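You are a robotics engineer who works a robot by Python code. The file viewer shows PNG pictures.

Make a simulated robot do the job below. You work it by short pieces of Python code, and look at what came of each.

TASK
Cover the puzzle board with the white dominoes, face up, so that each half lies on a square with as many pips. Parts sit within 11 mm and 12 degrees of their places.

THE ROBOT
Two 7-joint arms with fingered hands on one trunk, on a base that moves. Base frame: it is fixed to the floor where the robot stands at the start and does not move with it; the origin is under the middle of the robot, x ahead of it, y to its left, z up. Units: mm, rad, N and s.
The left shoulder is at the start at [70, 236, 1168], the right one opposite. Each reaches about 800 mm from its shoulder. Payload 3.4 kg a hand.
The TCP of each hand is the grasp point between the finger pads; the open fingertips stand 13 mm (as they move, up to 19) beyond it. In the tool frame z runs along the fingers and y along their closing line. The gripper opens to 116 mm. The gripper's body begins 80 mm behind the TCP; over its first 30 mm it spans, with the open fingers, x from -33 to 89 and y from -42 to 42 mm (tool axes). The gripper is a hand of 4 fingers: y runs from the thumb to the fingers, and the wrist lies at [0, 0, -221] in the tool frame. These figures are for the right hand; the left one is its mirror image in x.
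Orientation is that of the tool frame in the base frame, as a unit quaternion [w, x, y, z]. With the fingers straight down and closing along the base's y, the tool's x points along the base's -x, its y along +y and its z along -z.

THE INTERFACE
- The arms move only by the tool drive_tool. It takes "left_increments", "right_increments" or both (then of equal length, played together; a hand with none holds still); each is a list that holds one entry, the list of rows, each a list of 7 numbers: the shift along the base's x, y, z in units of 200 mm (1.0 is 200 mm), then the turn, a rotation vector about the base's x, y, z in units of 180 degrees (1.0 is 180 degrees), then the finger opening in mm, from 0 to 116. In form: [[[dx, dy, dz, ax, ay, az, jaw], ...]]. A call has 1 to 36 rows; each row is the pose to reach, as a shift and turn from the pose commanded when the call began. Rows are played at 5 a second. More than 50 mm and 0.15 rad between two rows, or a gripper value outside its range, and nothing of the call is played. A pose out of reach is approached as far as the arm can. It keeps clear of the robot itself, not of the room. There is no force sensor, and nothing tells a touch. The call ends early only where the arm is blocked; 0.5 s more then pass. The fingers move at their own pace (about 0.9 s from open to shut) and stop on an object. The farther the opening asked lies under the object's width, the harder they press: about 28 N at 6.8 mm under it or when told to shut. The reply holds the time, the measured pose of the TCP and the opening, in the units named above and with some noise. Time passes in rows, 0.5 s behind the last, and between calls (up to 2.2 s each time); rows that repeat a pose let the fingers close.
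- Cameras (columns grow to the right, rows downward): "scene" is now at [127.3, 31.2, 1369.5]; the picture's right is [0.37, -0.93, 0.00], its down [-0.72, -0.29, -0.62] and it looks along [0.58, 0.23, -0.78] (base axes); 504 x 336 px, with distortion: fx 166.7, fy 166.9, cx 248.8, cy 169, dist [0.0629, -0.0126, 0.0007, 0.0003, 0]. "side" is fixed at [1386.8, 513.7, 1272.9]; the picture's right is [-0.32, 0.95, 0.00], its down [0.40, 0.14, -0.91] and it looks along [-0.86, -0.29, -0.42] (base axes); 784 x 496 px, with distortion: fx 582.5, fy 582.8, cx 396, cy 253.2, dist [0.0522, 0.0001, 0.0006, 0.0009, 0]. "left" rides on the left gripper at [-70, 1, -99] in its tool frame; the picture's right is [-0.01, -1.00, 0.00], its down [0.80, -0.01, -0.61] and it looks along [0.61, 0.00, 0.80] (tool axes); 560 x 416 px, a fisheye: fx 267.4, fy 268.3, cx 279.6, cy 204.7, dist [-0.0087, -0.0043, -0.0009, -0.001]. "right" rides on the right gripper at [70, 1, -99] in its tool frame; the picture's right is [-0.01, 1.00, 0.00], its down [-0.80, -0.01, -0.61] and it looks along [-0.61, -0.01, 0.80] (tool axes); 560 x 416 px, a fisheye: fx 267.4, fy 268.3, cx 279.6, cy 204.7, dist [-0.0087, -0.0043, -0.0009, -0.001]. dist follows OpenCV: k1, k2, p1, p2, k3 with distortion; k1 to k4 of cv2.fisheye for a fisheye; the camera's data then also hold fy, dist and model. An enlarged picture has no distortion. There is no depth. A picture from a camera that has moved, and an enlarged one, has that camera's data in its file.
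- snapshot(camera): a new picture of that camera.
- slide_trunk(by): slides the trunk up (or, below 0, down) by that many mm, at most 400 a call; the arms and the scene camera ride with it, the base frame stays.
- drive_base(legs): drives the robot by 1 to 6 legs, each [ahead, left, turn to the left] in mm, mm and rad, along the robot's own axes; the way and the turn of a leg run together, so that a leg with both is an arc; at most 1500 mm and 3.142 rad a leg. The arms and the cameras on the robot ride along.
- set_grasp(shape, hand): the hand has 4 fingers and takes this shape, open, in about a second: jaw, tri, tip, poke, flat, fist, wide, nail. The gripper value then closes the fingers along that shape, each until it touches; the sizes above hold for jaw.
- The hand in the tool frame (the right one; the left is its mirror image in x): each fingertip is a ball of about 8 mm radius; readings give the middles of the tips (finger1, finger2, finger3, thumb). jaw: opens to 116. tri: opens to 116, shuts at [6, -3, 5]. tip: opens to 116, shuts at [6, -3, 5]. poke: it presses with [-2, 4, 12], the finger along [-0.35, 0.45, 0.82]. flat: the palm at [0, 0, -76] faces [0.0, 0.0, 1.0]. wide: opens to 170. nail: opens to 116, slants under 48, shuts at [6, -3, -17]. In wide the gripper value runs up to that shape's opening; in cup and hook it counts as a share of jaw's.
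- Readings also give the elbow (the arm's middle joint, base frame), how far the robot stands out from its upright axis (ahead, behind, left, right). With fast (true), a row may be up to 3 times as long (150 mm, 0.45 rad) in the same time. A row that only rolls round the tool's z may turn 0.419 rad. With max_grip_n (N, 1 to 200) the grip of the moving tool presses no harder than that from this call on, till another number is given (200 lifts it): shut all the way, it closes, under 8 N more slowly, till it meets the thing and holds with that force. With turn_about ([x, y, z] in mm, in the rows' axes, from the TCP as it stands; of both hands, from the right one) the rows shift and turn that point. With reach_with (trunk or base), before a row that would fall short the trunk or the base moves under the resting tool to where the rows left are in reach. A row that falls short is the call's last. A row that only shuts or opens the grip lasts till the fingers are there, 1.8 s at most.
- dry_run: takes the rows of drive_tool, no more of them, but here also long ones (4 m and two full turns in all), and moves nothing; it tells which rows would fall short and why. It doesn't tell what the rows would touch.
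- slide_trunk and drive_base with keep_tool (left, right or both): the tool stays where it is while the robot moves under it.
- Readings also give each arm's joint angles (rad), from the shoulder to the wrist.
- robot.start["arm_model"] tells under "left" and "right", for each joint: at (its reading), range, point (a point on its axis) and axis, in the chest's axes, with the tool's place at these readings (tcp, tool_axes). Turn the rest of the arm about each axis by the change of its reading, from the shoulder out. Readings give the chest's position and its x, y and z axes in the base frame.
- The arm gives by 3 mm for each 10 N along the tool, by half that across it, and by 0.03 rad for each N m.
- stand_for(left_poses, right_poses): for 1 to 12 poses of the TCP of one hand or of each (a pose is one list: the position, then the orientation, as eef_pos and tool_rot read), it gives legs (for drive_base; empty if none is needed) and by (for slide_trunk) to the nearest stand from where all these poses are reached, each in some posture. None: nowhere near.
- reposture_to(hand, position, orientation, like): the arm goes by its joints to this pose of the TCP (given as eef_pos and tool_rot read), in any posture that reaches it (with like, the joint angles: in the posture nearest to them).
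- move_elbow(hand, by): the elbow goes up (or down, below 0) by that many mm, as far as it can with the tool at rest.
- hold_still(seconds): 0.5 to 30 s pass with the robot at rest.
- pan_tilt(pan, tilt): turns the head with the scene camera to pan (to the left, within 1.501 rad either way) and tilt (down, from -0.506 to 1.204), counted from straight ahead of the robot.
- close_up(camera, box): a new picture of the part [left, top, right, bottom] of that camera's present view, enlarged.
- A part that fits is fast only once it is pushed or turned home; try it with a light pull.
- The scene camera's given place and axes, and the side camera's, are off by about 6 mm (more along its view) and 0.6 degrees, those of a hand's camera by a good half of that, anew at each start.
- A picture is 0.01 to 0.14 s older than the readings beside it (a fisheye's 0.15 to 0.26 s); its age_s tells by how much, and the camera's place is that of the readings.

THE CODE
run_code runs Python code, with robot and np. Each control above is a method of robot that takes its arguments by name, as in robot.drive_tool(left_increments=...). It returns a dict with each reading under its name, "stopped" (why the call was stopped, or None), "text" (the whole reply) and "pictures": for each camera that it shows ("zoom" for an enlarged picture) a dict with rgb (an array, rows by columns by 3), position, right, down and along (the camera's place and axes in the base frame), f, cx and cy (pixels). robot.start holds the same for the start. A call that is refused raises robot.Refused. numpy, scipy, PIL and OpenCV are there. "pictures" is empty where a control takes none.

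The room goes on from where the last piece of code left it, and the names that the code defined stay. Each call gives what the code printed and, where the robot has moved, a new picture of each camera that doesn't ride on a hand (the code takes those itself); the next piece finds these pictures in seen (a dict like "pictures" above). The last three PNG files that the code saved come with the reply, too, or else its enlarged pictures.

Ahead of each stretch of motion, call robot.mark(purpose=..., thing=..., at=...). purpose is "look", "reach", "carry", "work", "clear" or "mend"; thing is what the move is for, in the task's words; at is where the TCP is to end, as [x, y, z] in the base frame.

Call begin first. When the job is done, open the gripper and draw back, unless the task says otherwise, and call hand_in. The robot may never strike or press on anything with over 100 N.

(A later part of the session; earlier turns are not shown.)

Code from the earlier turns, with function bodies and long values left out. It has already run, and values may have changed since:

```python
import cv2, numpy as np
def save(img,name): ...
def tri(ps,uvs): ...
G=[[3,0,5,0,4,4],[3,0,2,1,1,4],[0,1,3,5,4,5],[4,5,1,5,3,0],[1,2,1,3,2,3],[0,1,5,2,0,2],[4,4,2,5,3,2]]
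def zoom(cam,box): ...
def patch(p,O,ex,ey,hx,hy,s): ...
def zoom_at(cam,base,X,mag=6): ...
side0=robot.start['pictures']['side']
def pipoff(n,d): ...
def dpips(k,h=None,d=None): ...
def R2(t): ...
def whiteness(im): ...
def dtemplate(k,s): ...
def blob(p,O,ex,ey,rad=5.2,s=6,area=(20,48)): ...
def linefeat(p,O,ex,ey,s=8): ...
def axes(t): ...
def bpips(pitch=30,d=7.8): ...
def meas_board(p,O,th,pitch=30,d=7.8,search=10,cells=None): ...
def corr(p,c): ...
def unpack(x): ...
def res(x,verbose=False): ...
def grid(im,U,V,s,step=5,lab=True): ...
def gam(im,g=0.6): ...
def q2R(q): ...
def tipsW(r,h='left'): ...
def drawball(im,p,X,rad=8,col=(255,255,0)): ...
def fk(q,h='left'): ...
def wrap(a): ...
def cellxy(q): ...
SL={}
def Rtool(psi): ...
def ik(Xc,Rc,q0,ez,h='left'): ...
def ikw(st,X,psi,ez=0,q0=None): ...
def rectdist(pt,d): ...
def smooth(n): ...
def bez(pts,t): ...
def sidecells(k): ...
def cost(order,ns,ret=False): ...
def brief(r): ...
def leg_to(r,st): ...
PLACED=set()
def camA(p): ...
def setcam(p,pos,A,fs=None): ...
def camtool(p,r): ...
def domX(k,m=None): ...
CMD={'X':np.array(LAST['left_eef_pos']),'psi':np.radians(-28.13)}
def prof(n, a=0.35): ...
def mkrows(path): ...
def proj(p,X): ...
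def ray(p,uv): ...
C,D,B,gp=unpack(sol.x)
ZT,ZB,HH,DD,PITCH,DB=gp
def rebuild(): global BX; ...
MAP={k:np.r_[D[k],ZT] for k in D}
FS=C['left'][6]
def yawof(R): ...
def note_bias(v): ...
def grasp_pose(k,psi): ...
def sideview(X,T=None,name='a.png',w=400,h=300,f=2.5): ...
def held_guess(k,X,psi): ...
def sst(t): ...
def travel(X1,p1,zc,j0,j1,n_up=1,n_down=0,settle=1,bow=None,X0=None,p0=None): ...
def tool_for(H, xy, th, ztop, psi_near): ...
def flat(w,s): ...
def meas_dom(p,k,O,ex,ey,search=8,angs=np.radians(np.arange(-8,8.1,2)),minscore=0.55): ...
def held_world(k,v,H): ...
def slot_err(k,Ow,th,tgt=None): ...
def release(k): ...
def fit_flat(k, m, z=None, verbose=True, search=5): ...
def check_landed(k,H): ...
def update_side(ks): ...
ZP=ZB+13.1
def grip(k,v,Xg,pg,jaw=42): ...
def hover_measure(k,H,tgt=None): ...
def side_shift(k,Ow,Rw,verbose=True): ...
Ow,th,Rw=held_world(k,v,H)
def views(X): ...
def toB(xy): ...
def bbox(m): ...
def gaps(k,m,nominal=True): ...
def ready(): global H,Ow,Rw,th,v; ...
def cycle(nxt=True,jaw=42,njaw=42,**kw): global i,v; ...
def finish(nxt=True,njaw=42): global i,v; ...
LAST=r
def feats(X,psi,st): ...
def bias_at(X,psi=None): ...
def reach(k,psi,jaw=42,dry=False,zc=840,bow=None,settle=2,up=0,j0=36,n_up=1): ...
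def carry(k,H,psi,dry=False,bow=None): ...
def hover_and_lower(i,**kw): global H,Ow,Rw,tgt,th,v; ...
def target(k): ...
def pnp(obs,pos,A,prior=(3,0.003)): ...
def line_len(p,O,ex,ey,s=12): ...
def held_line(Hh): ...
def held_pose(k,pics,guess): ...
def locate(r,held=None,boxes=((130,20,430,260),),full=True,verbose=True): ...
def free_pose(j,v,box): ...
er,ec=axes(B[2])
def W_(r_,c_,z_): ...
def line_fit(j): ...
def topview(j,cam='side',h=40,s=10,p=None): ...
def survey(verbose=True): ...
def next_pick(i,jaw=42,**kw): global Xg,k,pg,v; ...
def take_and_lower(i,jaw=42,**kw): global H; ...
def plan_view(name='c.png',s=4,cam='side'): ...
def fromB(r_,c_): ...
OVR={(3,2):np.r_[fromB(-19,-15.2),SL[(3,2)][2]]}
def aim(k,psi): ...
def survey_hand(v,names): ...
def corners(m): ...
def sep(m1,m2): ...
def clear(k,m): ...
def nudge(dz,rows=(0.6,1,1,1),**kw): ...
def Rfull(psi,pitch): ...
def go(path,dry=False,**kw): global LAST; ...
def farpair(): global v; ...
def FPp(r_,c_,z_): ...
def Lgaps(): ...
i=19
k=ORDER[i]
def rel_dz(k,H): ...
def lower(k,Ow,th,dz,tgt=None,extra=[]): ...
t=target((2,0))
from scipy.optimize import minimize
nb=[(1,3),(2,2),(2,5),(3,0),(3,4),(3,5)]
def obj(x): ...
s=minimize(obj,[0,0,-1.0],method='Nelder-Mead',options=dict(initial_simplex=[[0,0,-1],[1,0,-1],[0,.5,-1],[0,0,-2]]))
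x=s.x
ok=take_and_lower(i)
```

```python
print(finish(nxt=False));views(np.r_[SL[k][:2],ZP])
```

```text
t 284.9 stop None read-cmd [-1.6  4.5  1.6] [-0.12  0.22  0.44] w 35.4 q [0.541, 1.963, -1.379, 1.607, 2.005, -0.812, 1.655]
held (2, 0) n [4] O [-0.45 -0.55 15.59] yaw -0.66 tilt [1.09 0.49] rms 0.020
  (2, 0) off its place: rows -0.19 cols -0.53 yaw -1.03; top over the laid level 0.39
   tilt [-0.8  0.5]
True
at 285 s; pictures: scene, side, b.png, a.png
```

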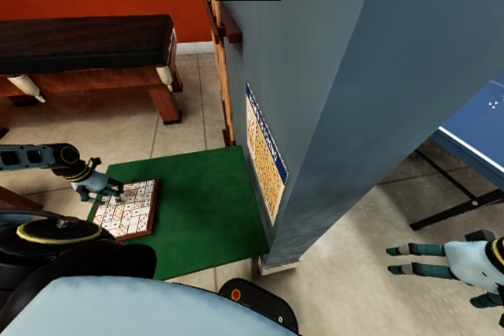

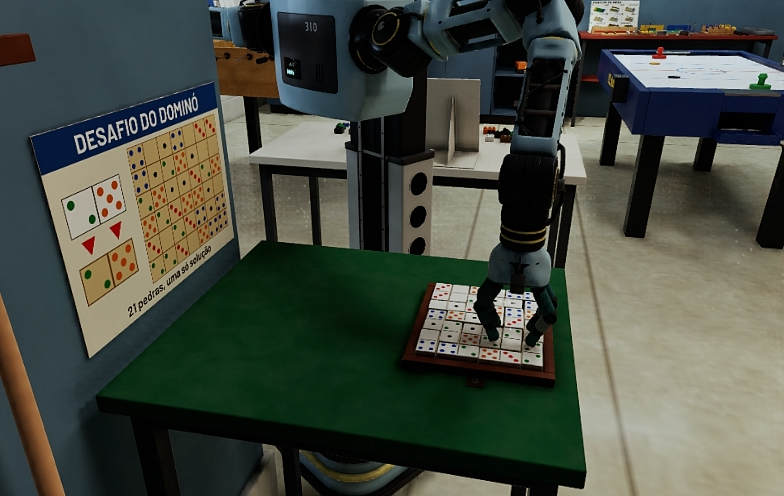

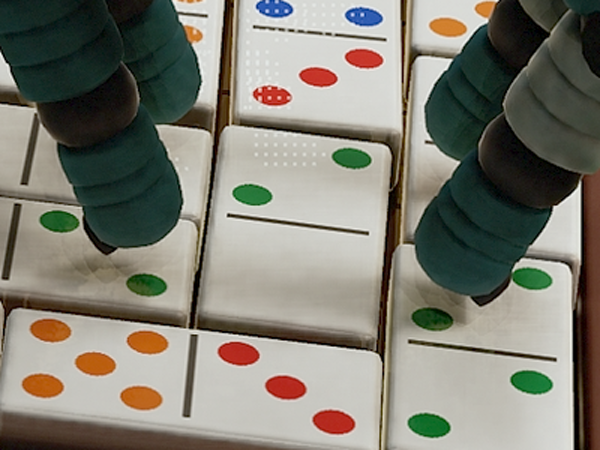

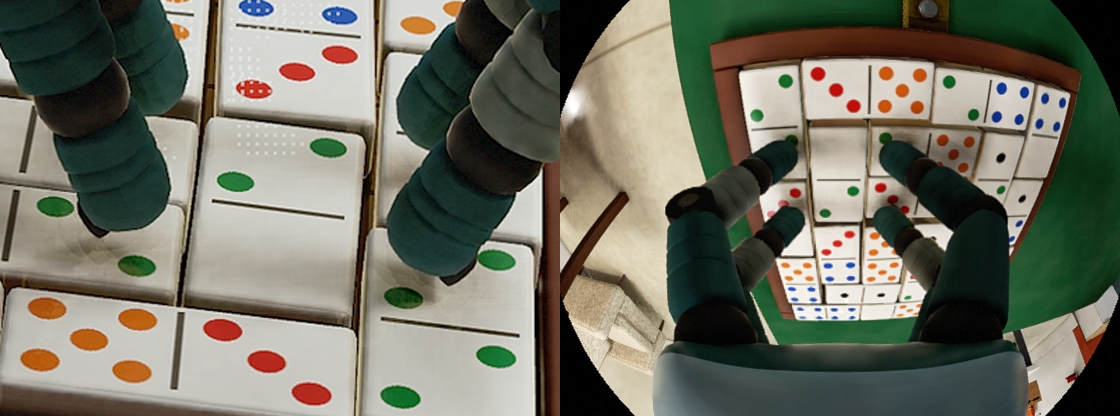

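```python
X0=CMD['X'].copy();p0=CMD['psi'];X1=X0+[-25,15,175]
path=[(bez([X0,X0+[0,0,110],X1],s),p0,36+80*float(np.clip((s-0.15)/0.7,0,1))) for s in prof(9)]
t=go(path,dry=True);print(t.split('\n')[0]);assert t.startswith('every')
robot.mark(purpose='clear',thing='white dominoes on the puzzle board',at=[float(a) for a in X1.round()])
r=go(path+[path[-1]]);survey()
v=locate(LAST,boxes=((200,20,360,180),))
ph=setcam(v['pics'][0],v['pos'],v['A'],FS);ph2=setcam(v['snap'],v['pos'],v['A'],FS)
scn=robot.snapshot(camera='scene')['pictures']['scene']
worst=[0,0,0]
for j in sorted(PLACED):
    m=MAP[j];O=np.r_[m[:2],ZP];ps=corr(zoom_at('side',side0,O),C['side'])
    a=meas_dom(ps,j,O,*axes(m[2]),search=3,angs=[0]);hz=setcam(zoom_at('left',ph2,O),v['pos'],v['A'],FS);b_=meas_dom(hz,j,O,*axes(m[2]),search=3,angs=[0])
    zs=[]
    if a and b_:
        da,db=dict(a[1]),dict(b_[1]);zs=[tri([ps,hz],[da[n],db[n]])[0][2]-ZP for n in da if n in db]
    e=toB(m)-toB(SL[j]);ang=np.degrees(wrap(m[2]-SL[j][2]))
    ha=toB(m[:2]-15.08*axes(m[2])[0][:2])/PITCH+[3,2.5];hb=toB(m[:2]+15.08*axes(m[2])[0][:2])/PITCH+[3,2.5]
    under=(G[int(round(ha[0]))][int(round(ha[1]))],G[int(round(hb[0]))][int(round(hb[1]))])
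    print(j,'on',under,'off %.1f mm %.1f deg'%(np.linalg.norm(e),ang),'match %.2f'%(a[0] if a else -1),'height',np.round([min(zs),max(zs)],1) if zs else None)
plan_view('a.png');save(gam(zoom('side',[390,265,570,395])['rgb'],0.8),'b.png');save(gam(v['snap']['rgb'],0.8),'c.png')
```

```text
every row is in reach
t 287.1 stop None read-cmd [-1.8  3.8  1.6] [-0.12  0.22  0.44] w 115.9 q [0.656, 2.358, -1.187, 1.74, 2.149, -1.183, 1.539]
survey: 0-0 (-0.8 -0.6 -0.0); 0-1 (-0.6 -0.1 1.3); 0-5 (-0.9 -0.5 0.1); 1-1 unseen; 1-3 (1.3 0.7 -1.5); 1-4 (0.9 2.0 -0.6); 1-5 (-1.7 1.5 -0.7); 2-0 (-0.4 -0.5 -1.3); 2-1 (-0.7 0.1 -0.2); 2-2 (-0.6 -1.3 -0.4); 2-5 (-0.4 -0.2 -0.5); 3-0 (0.3 0.5 -0.6); 3-2 (-1.5 -1.7 0.3); 3-3 (-0.5 -0.1 -0.4); 3-4 (-1.1 1.0 1.4); 3-5 (0.9 -0.2 -0.1); 4-0 (-0.1 0.8 1.0); 4-2 (-0.6 1.5 1.1); 4-4 (-0.8 -1.4 -0.2); 5-4 (0.2 0.3 -0.2); 5-5 (-2.8 0.7 0.5)
locate n [95, 81] rms 0.11 sd [0.35 0.34 0.18] TCP [617.36 459.22 990.32] vis-read [-0.74  1.22 -5.58] [-0.08 -0.12 -0.25]
(0, 0) on (0, 0) off 1.0 mm -0.0 deg match 0.98 height [-0.1 -0.1]
(0, 1) on (0, 1) off 0.6 mm 1.3 deg match 0.98 height [-0.1 -0.1]
(0, 5) on (0, 5) off 1.0 mm 0.1 deg match 0.99 height [-0. -0.]
(1, 1) on (1, 1) off 2.2 mm -2.4 deg match 0.97 height [-0.3  0.1]
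(1, 3) on (1, 3) off 1.5 mm -1.5 deg match 0.99 height [-0.1 -0. ]
(1, 4) on (1, 4) off 2.2 mm -0.6 deg match 0.99 height [-0.1 -0. ]
(1, 5) on (1, 5) off 2.3 mm -0.7 deg match 0.99 height [-0.1 -0.1]
(2, 0) on (2, 0) off 0.7 mm -1.3 deg match 0.99 height [-0.  0.]
(2, 1) on (2, 1) off 0.8 mm -0.2 deg match 0.99 height [-0.  0.]
(2, 2) on (2, 2) off 1.5 mm -0.4 deg match 0.99 height [0.1 0.1]
(2, 5) on (2, 5) off 0.5 mm -0.5 deg match 0.99 height [-0.  0.]
(3, 0) on (3, 0) off 0.6 mm -0.6 deg match 0.99 height [0.1 0.1]
(3, 2) on (3, 2) off 2.3 mm 0.3 deg match 0.99 height [-0.1 -0. ]
(3, 3) on (3, 3) off 0.5 mm -0.4 deg match 0.99 height [-0.1 -0.1]
(3, 4) on (3, 4) off 1.5 mm 1.4 deg match 0.99 height [-0.1 -0. ]
(3, 5) on (3, 5) off 0.9 mm -0.1 deg match 0.99 height [-0.1 -0. ]
(4, 0) on (4, 0) off 0.8 mm 1.0 deg match 0.99 height [0.  0.1]
(4, 2) on (4, 2) off 1.6 mm 1.1 deg match 0.99 height [0. 0.]
(4, 4) on (4, 4) off 1.6 mm -0.2 deg match 0.99 height [-0.   0.1]
(5, 4) on (5, 4) off 0.3 mm -0.2 deg match 0.99 height [0.1 0.1]
(5, 5) on (5, 5) off 2.9 mm 0.5 deg match 0.99 height [-0.   0.1]
at 287 s; pictures: scene, side, a.png, b.png, c.png
```

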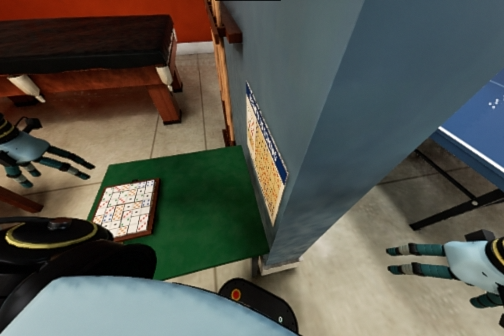

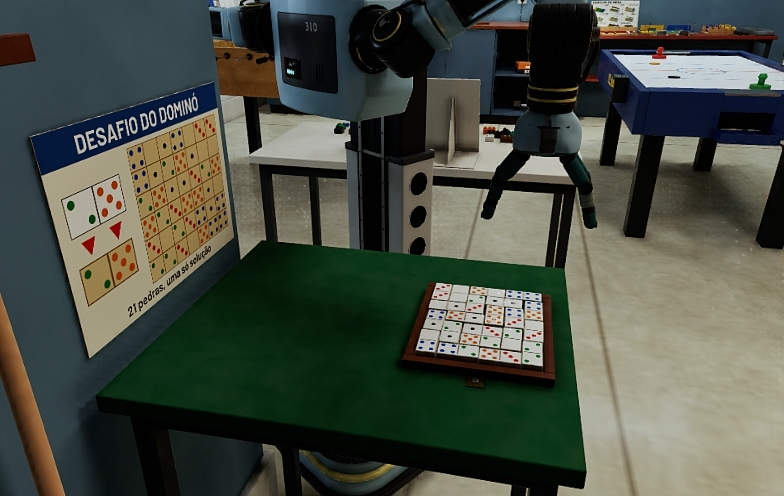

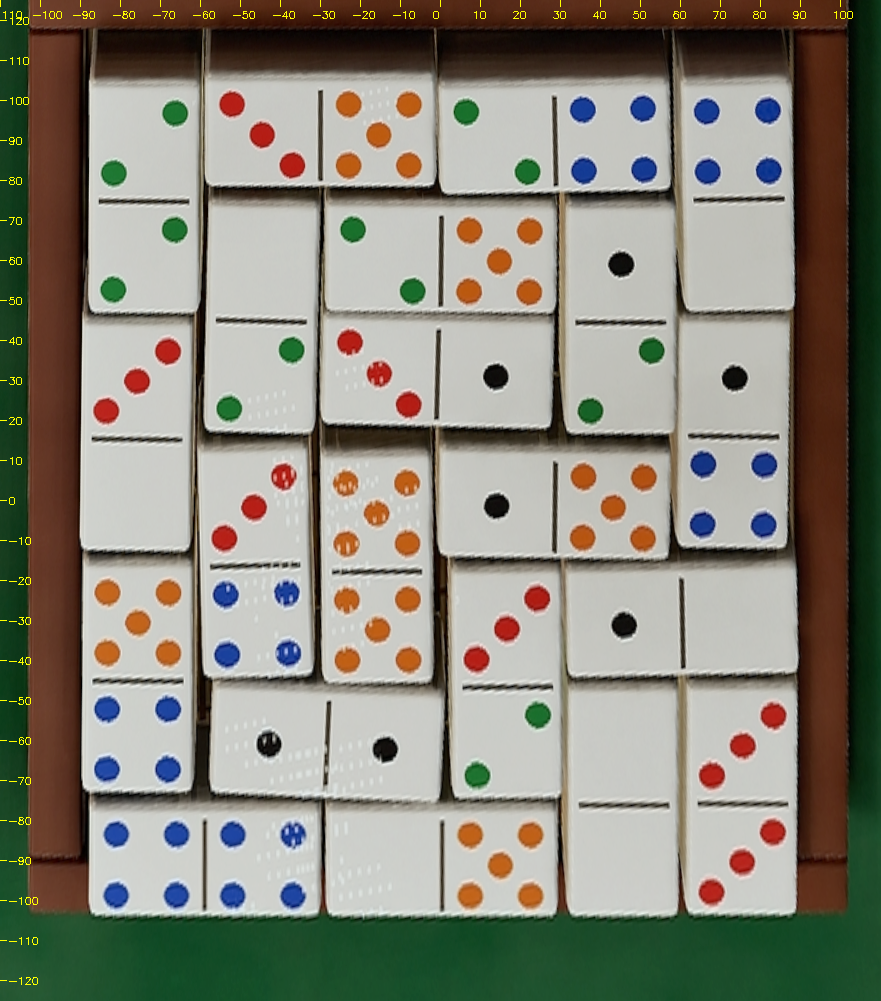

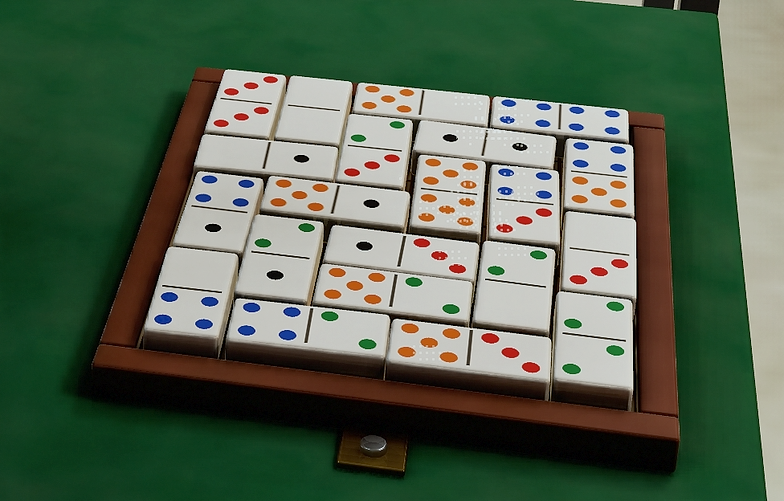

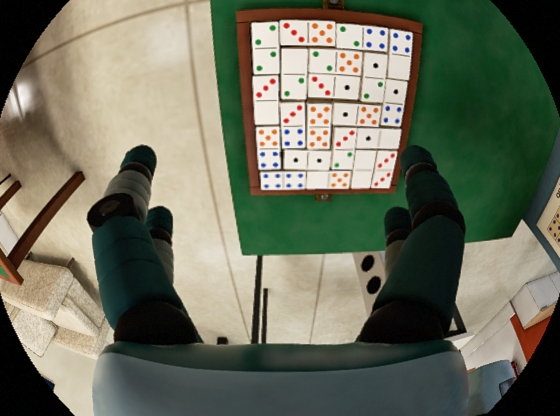

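Request:
hand_in()

```text
Handed in.
```

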